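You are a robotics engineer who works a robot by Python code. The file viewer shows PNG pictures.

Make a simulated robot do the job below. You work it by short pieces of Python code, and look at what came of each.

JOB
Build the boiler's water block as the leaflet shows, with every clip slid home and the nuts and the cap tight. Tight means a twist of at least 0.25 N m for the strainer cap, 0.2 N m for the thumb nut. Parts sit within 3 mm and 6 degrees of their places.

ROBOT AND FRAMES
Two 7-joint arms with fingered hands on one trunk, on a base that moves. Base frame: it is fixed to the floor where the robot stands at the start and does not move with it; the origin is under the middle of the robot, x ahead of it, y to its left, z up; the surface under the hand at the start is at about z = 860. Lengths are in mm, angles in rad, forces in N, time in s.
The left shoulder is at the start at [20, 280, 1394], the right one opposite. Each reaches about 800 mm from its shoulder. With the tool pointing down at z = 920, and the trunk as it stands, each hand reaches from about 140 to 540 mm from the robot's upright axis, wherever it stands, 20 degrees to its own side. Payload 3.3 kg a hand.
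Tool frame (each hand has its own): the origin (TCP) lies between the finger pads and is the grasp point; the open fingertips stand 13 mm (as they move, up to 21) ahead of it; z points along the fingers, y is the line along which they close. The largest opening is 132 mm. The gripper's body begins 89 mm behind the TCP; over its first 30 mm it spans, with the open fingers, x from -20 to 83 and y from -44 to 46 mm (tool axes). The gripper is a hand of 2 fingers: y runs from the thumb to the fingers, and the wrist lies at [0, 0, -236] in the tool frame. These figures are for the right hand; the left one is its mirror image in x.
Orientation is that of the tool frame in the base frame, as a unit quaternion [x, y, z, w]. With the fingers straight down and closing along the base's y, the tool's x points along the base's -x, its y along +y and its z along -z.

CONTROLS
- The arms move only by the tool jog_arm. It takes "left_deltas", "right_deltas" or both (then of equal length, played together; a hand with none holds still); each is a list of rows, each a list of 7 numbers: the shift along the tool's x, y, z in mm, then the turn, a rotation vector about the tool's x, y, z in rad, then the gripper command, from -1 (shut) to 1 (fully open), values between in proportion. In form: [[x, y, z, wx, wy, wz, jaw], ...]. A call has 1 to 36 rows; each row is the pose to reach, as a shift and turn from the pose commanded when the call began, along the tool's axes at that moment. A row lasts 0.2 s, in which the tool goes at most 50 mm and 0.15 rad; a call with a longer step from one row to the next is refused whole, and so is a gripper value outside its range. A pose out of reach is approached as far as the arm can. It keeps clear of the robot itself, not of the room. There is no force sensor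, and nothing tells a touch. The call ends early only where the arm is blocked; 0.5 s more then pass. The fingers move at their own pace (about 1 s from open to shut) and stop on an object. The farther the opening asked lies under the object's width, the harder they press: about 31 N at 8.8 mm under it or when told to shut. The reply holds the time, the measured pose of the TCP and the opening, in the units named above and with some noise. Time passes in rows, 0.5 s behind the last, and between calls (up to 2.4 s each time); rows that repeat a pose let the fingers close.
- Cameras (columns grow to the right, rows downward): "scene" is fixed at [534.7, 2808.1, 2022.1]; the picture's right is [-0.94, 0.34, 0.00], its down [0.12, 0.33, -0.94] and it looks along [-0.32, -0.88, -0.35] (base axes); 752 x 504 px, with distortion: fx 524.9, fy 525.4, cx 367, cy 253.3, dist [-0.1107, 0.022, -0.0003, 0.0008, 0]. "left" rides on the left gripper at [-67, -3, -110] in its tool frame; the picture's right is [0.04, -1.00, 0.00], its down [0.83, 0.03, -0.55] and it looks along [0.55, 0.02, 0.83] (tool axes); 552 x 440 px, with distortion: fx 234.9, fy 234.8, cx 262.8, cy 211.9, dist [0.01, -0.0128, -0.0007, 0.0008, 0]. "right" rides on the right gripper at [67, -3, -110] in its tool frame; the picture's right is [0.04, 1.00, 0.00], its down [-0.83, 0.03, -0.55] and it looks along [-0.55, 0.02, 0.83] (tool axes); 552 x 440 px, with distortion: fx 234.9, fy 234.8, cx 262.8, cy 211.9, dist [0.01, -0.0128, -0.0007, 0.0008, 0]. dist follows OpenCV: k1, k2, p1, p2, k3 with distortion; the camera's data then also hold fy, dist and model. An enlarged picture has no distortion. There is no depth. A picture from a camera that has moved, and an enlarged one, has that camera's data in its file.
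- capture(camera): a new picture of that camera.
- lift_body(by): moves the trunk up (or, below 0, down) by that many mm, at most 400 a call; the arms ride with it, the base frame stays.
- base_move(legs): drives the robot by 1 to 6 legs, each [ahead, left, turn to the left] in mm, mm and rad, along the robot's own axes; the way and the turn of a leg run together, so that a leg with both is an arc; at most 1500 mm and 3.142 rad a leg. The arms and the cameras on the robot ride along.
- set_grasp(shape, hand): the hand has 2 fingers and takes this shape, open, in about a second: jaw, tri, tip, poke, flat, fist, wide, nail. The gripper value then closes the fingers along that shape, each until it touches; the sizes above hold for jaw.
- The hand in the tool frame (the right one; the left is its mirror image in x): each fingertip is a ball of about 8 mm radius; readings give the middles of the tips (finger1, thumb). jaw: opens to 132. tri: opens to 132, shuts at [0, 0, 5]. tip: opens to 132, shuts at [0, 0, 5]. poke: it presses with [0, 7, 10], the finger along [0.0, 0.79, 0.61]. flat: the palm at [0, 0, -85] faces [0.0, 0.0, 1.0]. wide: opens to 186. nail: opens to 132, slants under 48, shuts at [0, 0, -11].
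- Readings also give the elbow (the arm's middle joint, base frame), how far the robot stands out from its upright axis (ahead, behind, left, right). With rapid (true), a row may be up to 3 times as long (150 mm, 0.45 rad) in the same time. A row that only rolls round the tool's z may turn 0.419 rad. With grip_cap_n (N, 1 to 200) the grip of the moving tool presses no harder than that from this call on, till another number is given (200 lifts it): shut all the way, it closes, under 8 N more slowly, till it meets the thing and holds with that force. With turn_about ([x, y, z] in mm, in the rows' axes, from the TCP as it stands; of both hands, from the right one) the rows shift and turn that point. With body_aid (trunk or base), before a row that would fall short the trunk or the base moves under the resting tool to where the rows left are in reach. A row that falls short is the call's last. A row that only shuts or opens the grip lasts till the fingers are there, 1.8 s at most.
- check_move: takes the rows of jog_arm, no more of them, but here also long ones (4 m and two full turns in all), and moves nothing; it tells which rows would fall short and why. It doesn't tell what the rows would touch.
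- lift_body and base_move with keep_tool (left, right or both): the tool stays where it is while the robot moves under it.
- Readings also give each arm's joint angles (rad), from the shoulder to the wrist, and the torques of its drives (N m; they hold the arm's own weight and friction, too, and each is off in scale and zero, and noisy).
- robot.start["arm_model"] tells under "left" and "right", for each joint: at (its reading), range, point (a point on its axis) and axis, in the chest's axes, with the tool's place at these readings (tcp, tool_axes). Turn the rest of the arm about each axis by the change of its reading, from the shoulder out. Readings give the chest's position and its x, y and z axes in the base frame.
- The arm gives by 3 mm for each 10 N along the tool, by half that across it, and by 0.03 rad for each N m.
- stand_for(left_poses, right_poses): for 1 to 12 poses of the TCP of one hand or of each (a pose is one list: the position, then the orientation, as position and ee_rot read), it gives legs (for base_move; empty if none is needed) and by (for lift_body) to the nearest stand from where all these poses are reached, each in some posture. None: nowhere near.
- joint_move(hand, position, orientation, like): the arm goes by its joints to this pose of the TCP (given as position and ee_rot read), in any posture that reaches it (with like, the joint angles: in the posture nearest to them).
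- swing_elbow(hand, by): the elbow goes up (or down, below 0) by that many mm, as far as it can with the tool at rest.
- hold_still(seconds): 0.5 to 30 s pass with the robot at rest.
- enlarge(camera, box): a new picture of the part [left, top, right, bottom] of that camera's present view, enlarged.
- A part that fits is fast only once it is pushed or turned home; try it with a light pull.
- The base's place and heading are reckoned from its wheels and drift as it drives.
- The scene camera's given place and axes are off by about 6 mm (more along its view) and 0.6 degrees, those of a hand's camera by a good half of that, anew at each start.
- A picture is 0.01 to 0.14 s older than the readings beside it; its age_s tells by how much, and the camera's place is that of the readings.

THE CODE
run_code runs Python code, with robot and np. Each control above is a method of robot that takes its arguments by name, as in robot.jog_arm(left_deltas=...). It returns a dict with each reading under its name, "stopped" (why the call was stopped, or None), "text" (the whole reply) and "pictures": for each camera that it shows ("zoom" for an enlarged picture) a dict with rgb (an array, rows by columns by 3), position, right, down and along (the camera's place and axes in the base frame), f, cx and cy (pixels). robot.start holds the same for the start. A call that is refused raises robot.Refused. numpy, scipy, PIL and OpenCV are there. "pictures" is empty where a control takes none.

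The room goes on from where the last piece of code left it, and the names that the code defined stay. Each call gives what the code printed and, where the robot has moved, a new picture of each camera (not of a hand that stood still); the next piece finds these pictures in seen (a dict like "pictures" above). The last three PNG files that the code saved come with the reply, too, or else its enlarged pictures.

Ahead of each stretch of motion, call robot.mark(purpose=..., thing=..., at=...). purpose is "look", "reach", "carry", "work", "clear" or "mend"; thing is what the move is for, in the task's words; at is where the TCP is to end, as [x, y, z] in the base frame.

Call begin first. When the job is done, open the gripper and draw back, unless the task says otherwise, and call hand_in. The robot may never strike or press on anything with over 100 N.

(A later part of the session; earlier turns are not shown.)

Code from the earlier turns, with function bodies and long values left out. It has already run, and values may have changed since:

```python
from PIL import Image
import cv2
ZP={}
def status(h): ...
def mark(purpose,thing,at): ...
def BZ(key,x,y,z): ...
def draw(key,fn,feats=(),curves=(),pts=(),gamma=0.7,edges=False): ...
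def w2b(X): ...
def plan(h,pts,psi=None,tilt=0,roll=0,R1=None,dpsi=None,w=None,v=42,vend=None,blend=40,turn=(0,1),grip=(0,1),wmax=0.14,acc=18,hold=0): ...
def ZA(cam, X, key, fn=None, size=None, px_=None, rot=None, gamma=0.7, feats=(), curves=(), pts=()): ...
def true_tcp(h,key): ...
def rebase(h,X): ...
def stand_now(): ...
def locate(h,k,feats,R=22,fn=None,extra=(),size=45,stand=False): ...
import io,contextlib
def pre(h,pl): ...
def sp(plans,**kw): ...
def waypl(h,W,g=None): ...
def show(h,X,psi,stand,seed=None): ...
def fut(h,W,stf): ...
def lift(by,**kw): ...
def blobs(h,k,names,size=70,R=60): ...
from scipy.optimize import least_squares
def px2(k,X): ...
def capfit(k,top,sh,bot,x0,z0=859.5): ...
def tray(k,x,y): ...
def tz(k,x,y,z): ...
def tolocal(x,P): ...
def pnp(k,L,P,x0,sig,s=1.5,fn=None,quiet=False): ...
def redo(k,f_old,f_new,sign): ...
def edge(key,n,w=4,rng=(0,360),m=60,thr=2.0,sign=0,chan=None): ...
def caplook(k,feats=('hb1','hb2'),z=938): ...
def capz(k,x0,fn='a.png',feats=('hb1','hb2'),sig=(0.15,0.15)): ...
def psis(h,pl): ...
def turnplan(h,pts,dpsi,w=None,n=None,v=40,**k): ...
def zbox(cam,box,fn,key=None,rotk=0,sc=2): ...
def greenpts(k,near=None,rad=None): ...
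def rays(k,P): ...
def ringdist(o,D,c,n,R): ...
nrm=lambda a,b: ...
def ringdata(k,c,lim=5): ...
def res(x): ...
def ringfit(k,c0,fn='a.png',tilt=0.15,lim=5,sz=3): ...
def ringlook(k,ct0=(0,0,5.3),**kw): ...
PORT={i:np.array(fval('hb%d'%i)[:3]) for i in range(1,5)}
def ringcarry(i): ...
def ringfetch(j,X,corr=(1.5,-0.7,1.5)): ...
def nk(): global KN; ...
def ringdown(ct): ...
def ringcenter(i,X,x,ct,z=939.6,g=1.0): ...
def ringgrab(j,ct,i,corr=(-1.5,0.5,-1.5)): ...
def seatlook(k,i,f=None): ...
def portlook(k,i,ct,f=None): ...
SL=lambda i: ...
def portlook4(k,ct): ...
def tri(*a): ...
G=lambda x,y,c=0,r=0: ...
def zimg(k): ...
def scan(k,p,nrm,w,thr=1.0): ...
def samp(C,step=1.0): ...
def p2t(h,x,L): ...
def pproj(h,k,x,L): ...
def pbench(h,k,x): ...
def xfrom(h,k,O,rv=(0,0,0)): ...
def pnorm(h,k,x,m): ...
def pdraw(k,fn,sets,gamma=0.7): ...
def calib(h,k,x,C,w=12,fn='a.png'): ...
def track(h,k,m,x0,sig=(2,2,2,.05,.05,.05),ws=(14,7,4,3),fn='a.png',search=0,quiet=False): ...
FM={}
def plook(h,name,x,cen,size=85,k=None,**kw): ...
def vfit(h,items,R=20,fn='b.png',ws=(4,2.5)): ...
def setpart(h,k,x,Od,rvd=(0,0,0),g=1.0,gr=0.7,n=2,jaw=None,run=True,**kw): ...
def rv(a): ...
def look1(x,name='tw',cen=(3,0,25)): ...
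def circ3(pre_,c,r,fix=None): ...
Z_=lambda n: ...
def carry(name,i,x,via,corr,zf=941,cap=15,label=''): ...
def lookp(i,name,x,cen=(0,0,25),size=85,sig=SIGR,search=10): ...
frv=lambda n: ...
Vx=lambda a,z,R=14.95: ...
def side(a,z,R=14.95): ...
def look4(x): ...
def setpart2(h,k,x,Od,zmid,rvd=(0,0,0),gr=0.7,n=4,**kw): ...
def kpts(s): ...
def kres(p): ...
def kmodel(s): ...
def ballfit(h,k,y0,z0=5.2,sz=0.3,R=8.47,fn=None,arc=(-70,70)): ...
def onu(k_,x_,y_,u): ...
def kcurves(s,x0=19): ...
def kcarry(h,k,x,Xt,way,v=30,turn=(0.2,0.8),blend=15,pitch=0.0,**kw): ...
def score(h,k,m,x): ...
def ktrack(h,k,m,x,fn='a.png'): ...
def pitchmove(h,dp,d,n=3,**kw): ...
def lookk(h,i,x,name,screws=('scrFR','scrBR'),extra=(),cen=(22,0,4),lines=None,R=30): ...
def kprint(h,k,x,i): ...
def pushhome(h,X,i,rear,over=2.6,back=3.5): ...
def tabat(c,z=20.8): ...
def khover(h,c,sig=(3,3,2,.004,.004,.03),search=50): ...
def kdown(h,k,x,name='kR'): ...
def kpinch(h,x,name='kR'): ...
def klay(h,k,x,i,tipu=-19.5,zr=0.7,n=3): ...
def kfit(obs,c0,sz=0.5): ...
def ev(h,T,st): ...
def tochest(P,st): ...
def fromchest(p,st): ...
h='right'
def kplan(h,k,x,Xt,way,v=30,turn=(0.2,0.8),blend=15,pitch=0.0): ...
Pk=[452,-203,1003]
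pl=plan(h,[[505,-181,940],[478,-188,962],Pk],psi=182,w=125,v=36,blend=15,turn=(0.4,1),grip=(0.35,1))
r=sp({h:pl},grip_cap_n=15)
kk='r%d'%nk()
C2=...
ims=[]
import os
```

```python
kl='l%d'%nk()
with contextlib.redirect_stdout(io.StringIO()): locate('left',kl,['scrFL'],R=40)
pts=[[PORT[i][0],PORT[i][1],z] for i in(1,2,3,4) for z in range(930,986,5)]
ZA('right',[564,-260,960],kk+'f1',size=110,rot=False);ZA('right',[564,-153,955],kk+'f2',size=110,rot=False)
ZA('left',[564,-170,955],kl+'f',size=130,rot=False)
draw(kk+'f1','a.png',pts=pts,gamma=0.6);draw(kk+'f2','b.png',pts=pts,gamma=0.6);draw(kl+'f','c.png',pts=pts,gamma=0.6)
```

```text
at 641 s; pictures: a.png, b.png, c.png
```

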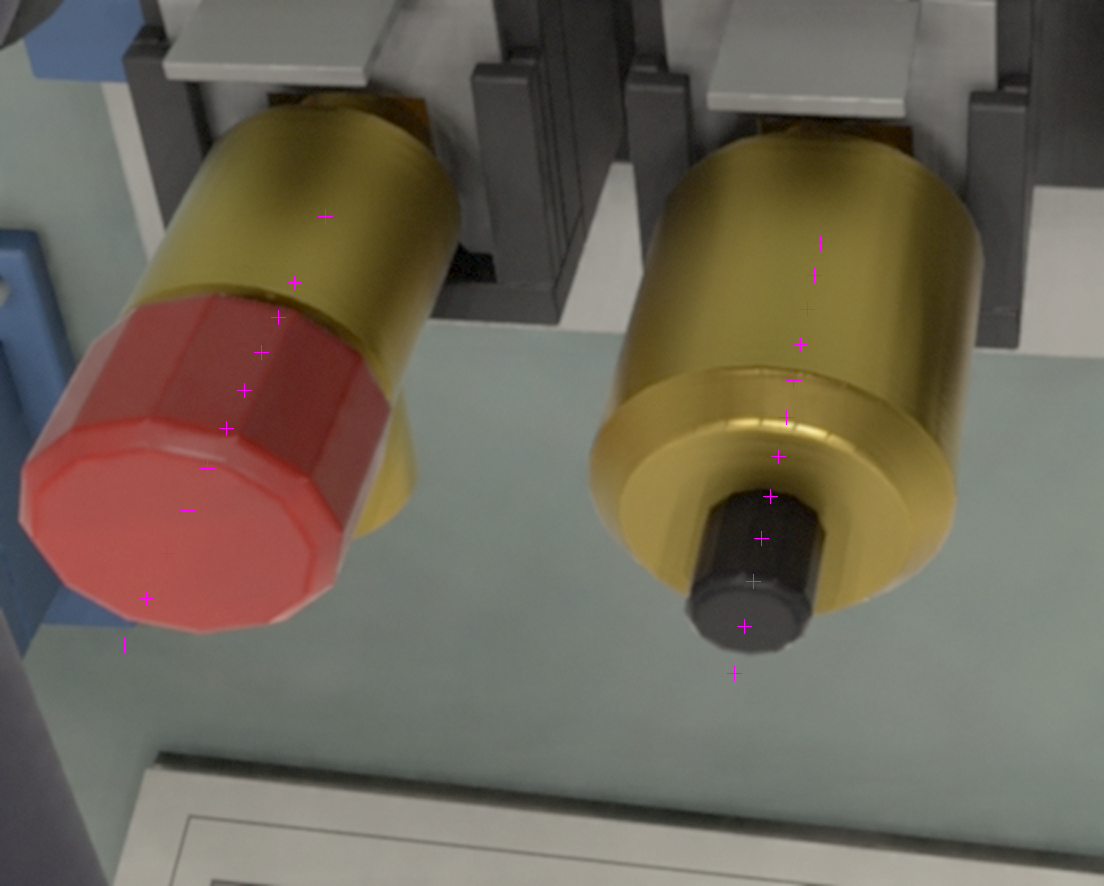

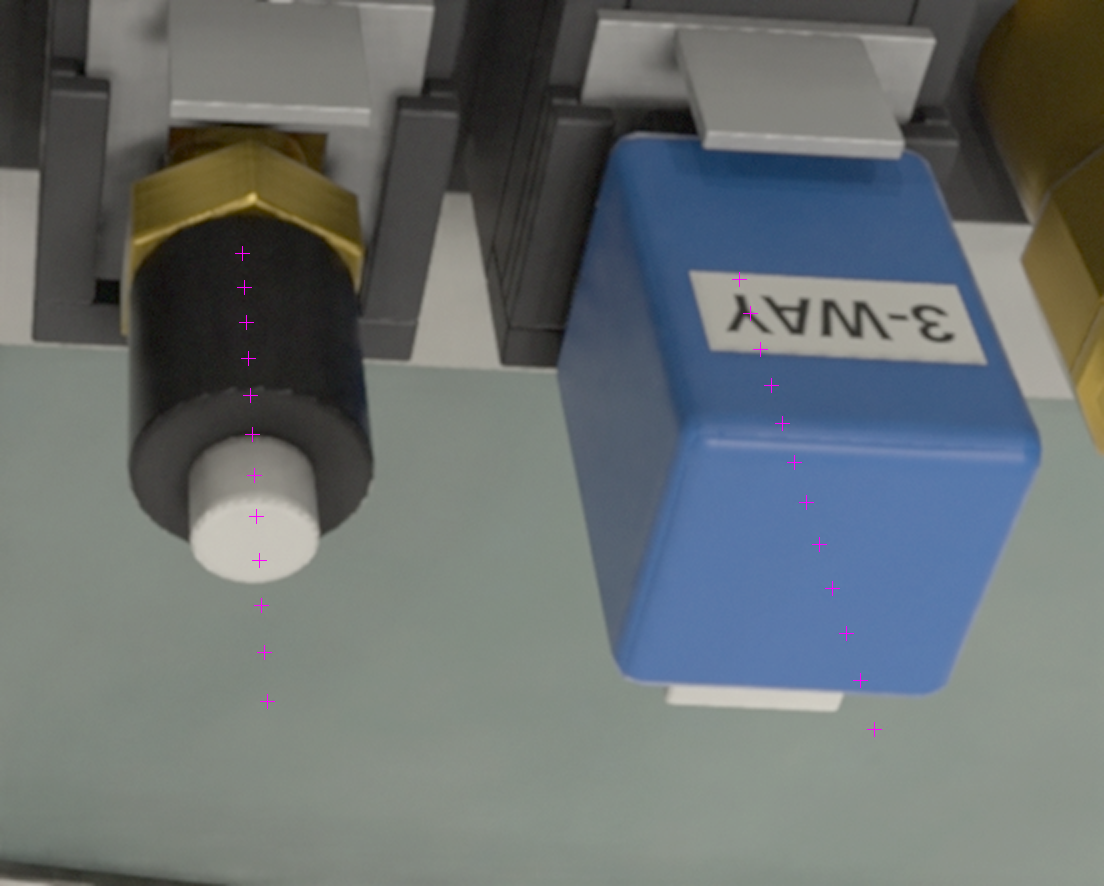

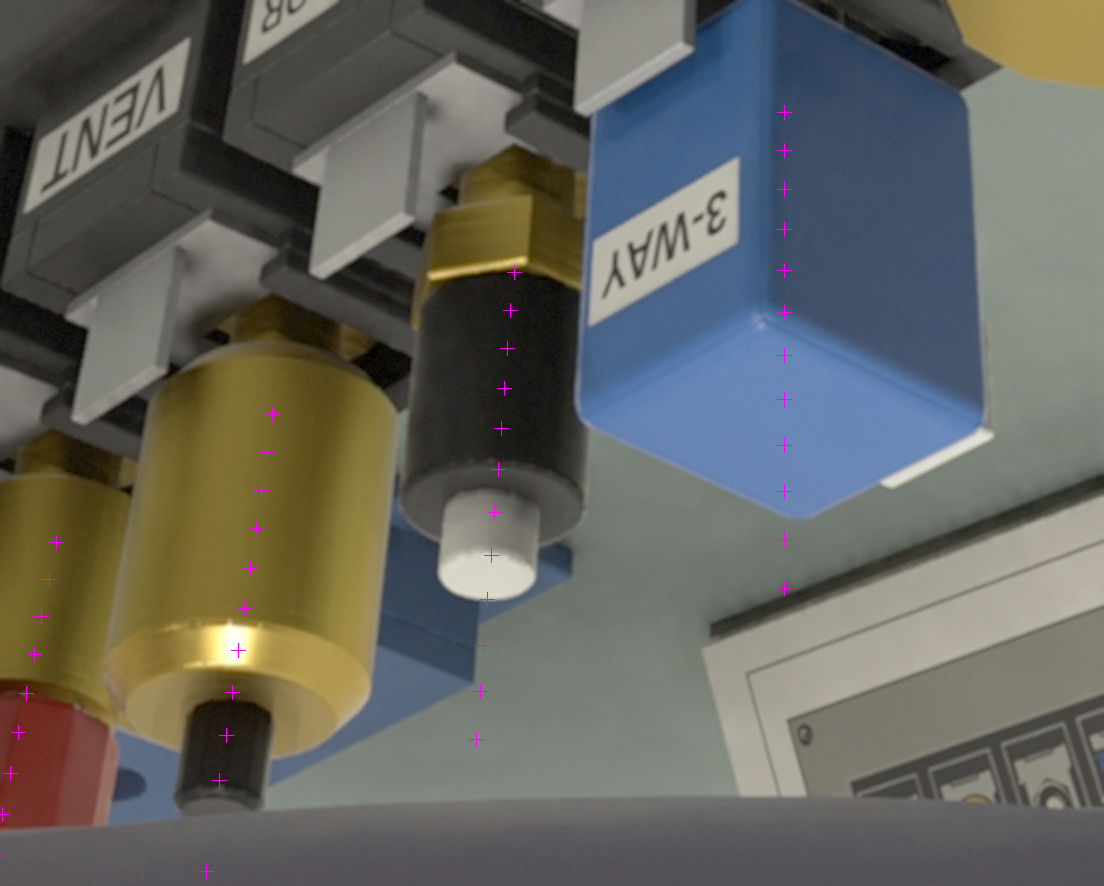

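```python
a_,b_=np.ravel(BZ(kk+'f2',712,352,950)),np.ravel(BZ(kk+'f2',987,365,950));print('3-way label edge yaw',np.degrees(np.arctan2(-(b_-a_)[0],(b_-a_)[1])).round(1))
a_,b_=np.ravel(BZ(kk+'f2',640,684,966)),np.ravel(BZ(kk+'f2',925,695,966));print('3-way back edge yaw',np.degrees(np.arctan2(-(b_-a_)[0],(b_-a_)[1])).round(1))
m=FM['sa'];print([(int(j),m['P'][m['I']==j].mean(0).round(1).tolist()) for j in np.unique(m['I'])])
print([kk_ for kk_ in ZP if kk_[1:4].isdigit() and 128<=int(kk_[1:4])<=147])
ZA('right',[585,-287.7,942],kk+'o',size=60,rot=False)
# outlet as a cylinder pointing to the back, drawn for yaw -6, 0, +6 degrees
draw(kk+'o','a.png',gamma=0.6)
ZA('scene',[575,-287,950],'sc'+kk[1:],size=110,rot=False);draw('sc'+kk[1:],'b.png',gamma=0.6)
```

```text
3-way label edge yaw 0.4
3-way back edge yaw 0.7
[(0, [1.4, -10.2, 1.3]), (1, [-3.7, -14.0, 42.1]), (2, [3.7, -14.0, 42.1]), (3, [10.2, -10.2, 42.1]), (4, [10.3, 10.3, 57.7]), (5, [3.8, 14.1, 57.7]), (6, [-3.7, 13.9, 57.6]), (7, [-10.2, 10.2, 57.6]), (8, [-13.9, 3.7, 57.6])]
['r128p', 'r129p', 'r129p2', 'r129p1', 'r129sB', 'r129sF', 'r130p2', 'r130p1', 'r130sB', 'r130sF', 'r130p', 'r131p2', 'r131p1', 'r131sB', 'r131sF', 'r131p', 'r132p2', 'r132p1', 'r132sB', 'r132sF', 'r132p', 'r133p2', 'r133p1', 'r133sB', 'r133sF', 'r133p', 'r134_rackscr', 'r134_scrBR', 'r134p', 'r134b_scrBR', 'r134b_scrFR', 'r135p', 'r136a', 'r136b', 'r136B', 'r136F', 'r136p', 'r137a', 'r137b', 'r137B', 'r137F', 'r137p', 'r138a', 'r138b', 'r138B', 'r138F', 'r138p', 'r139a', 'r139b', 'r139B', 'r139F', 'r139p', 'r140p', 'r140_rackscr', 'r140_scrBR', 'r141p', 'r142a', 'r142b', 'r142B', 'r142F', 'r142p', 'r143a', 'r143b', 'r143B', 'r143F', 'r143p', 'r144a', 'r144b', 'r144B', 'r144F', 'r144p', 'r145a', 'r145b', 'r145B', 'r145F', 'r145p', 'r146p',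 'r146_rackscr', 'r146_scrBR', 'r146k2', 'r146k1', 'r147p']
at 641 s; pictures: a.png, b.png
```

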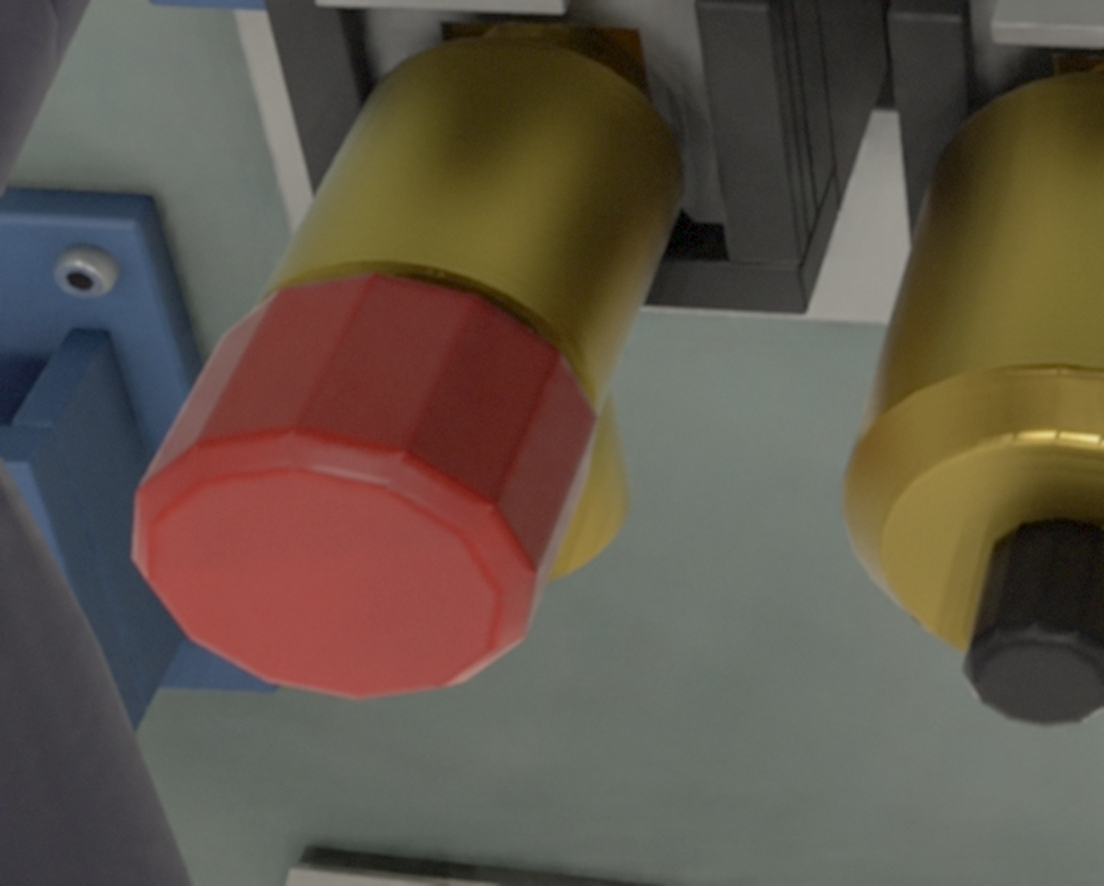

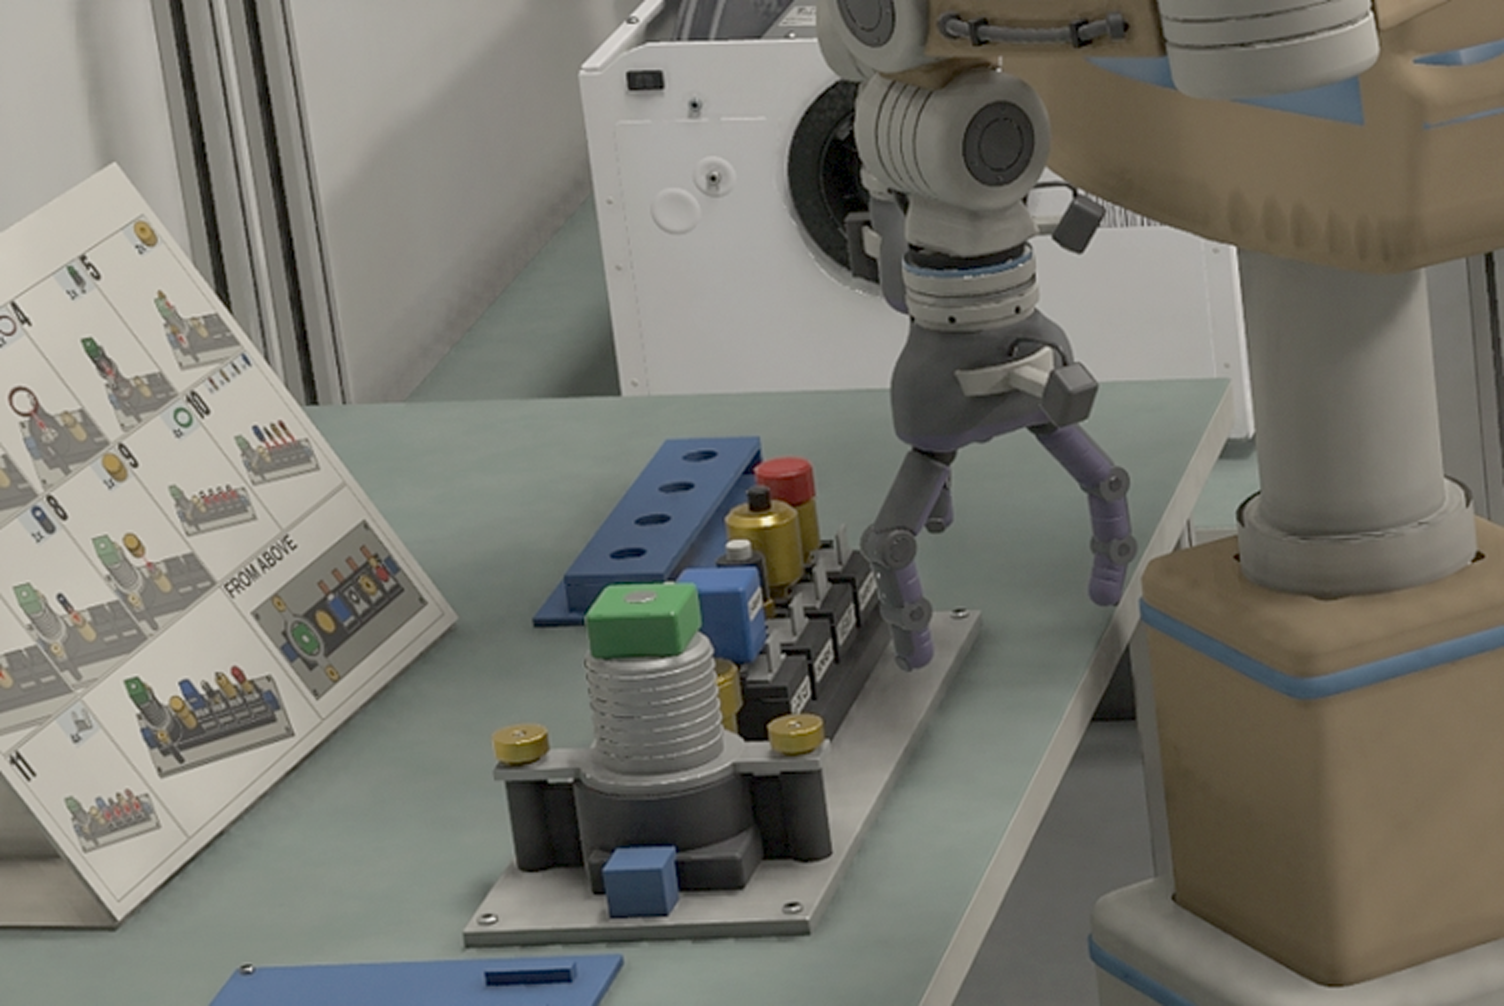

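```python
Q=[(293,431),(404,452),(492,506),(536,571),(205,438),(138,488)]
A0=np.array([180,150,120,90,210,240.])
def f(p):
    an=np.radians(A0+p[0]);P=np.c_[PORT[4][0]+p[1]+p[3]*np.cos(an),PORT[4][1]+p[2]+p[3]*np.sin(an),np.full(6,p[4])]
    return np.r_[(px2(kk+'o',P)-Q).ravel()/2,p[1]/0.5,p[2]/0.5]
R_=least_squares(f,[0,0,0,15,971]);print('yaw,du,dv,r,z',R_.x.round(2),'rms px',2*np.sqrt(np.mean(R_.fun[:12]**2)))
status('left');status('right')
```

```text
yaw,du,dv,r,z [  0.27   0.05   0.11  14.72 971.76] rms px 2.7819989816259834
left uvz [ 373.15   69.64 1019.9 ] psi 135.24 lean(mrad) [-1.47 -5.82] w 89.7 tips [[0.2, 51.8, 7.1], [-0.1, -54.3, 4.9]]
   q [1.634, 0.682, -1.714, 2.073, -1.456, -0.005, -0.061] tau [11.51, 0.28, 5.01, 0.53, -0.07, -0.06, 0.05] elbow [ 206.  176. 1352.] chest z 1340.2 t 640.7
right uvz [ 452.59 -205.94 1003.56] psi 181.83 lean(mrad) [-5.29 -4.9 ] w 100.0 tips [[-0.3, 59.3, 6.4], [-0.2, -60.6, 5.7]]
   q [1.709, -0.232, -1.824, 1.934, -1.258, 0.023, 2.784] tau [9.77, 0.9, 3.63, -0.56, -0.06, 0.17, -0.1] elbow [ 617. -299. 1372.] chest z 1340.2 t 640.7
at 641 s; pictures: none, as the robot has not moved
```

Request:
hand_in()

```text
Handed in.
```

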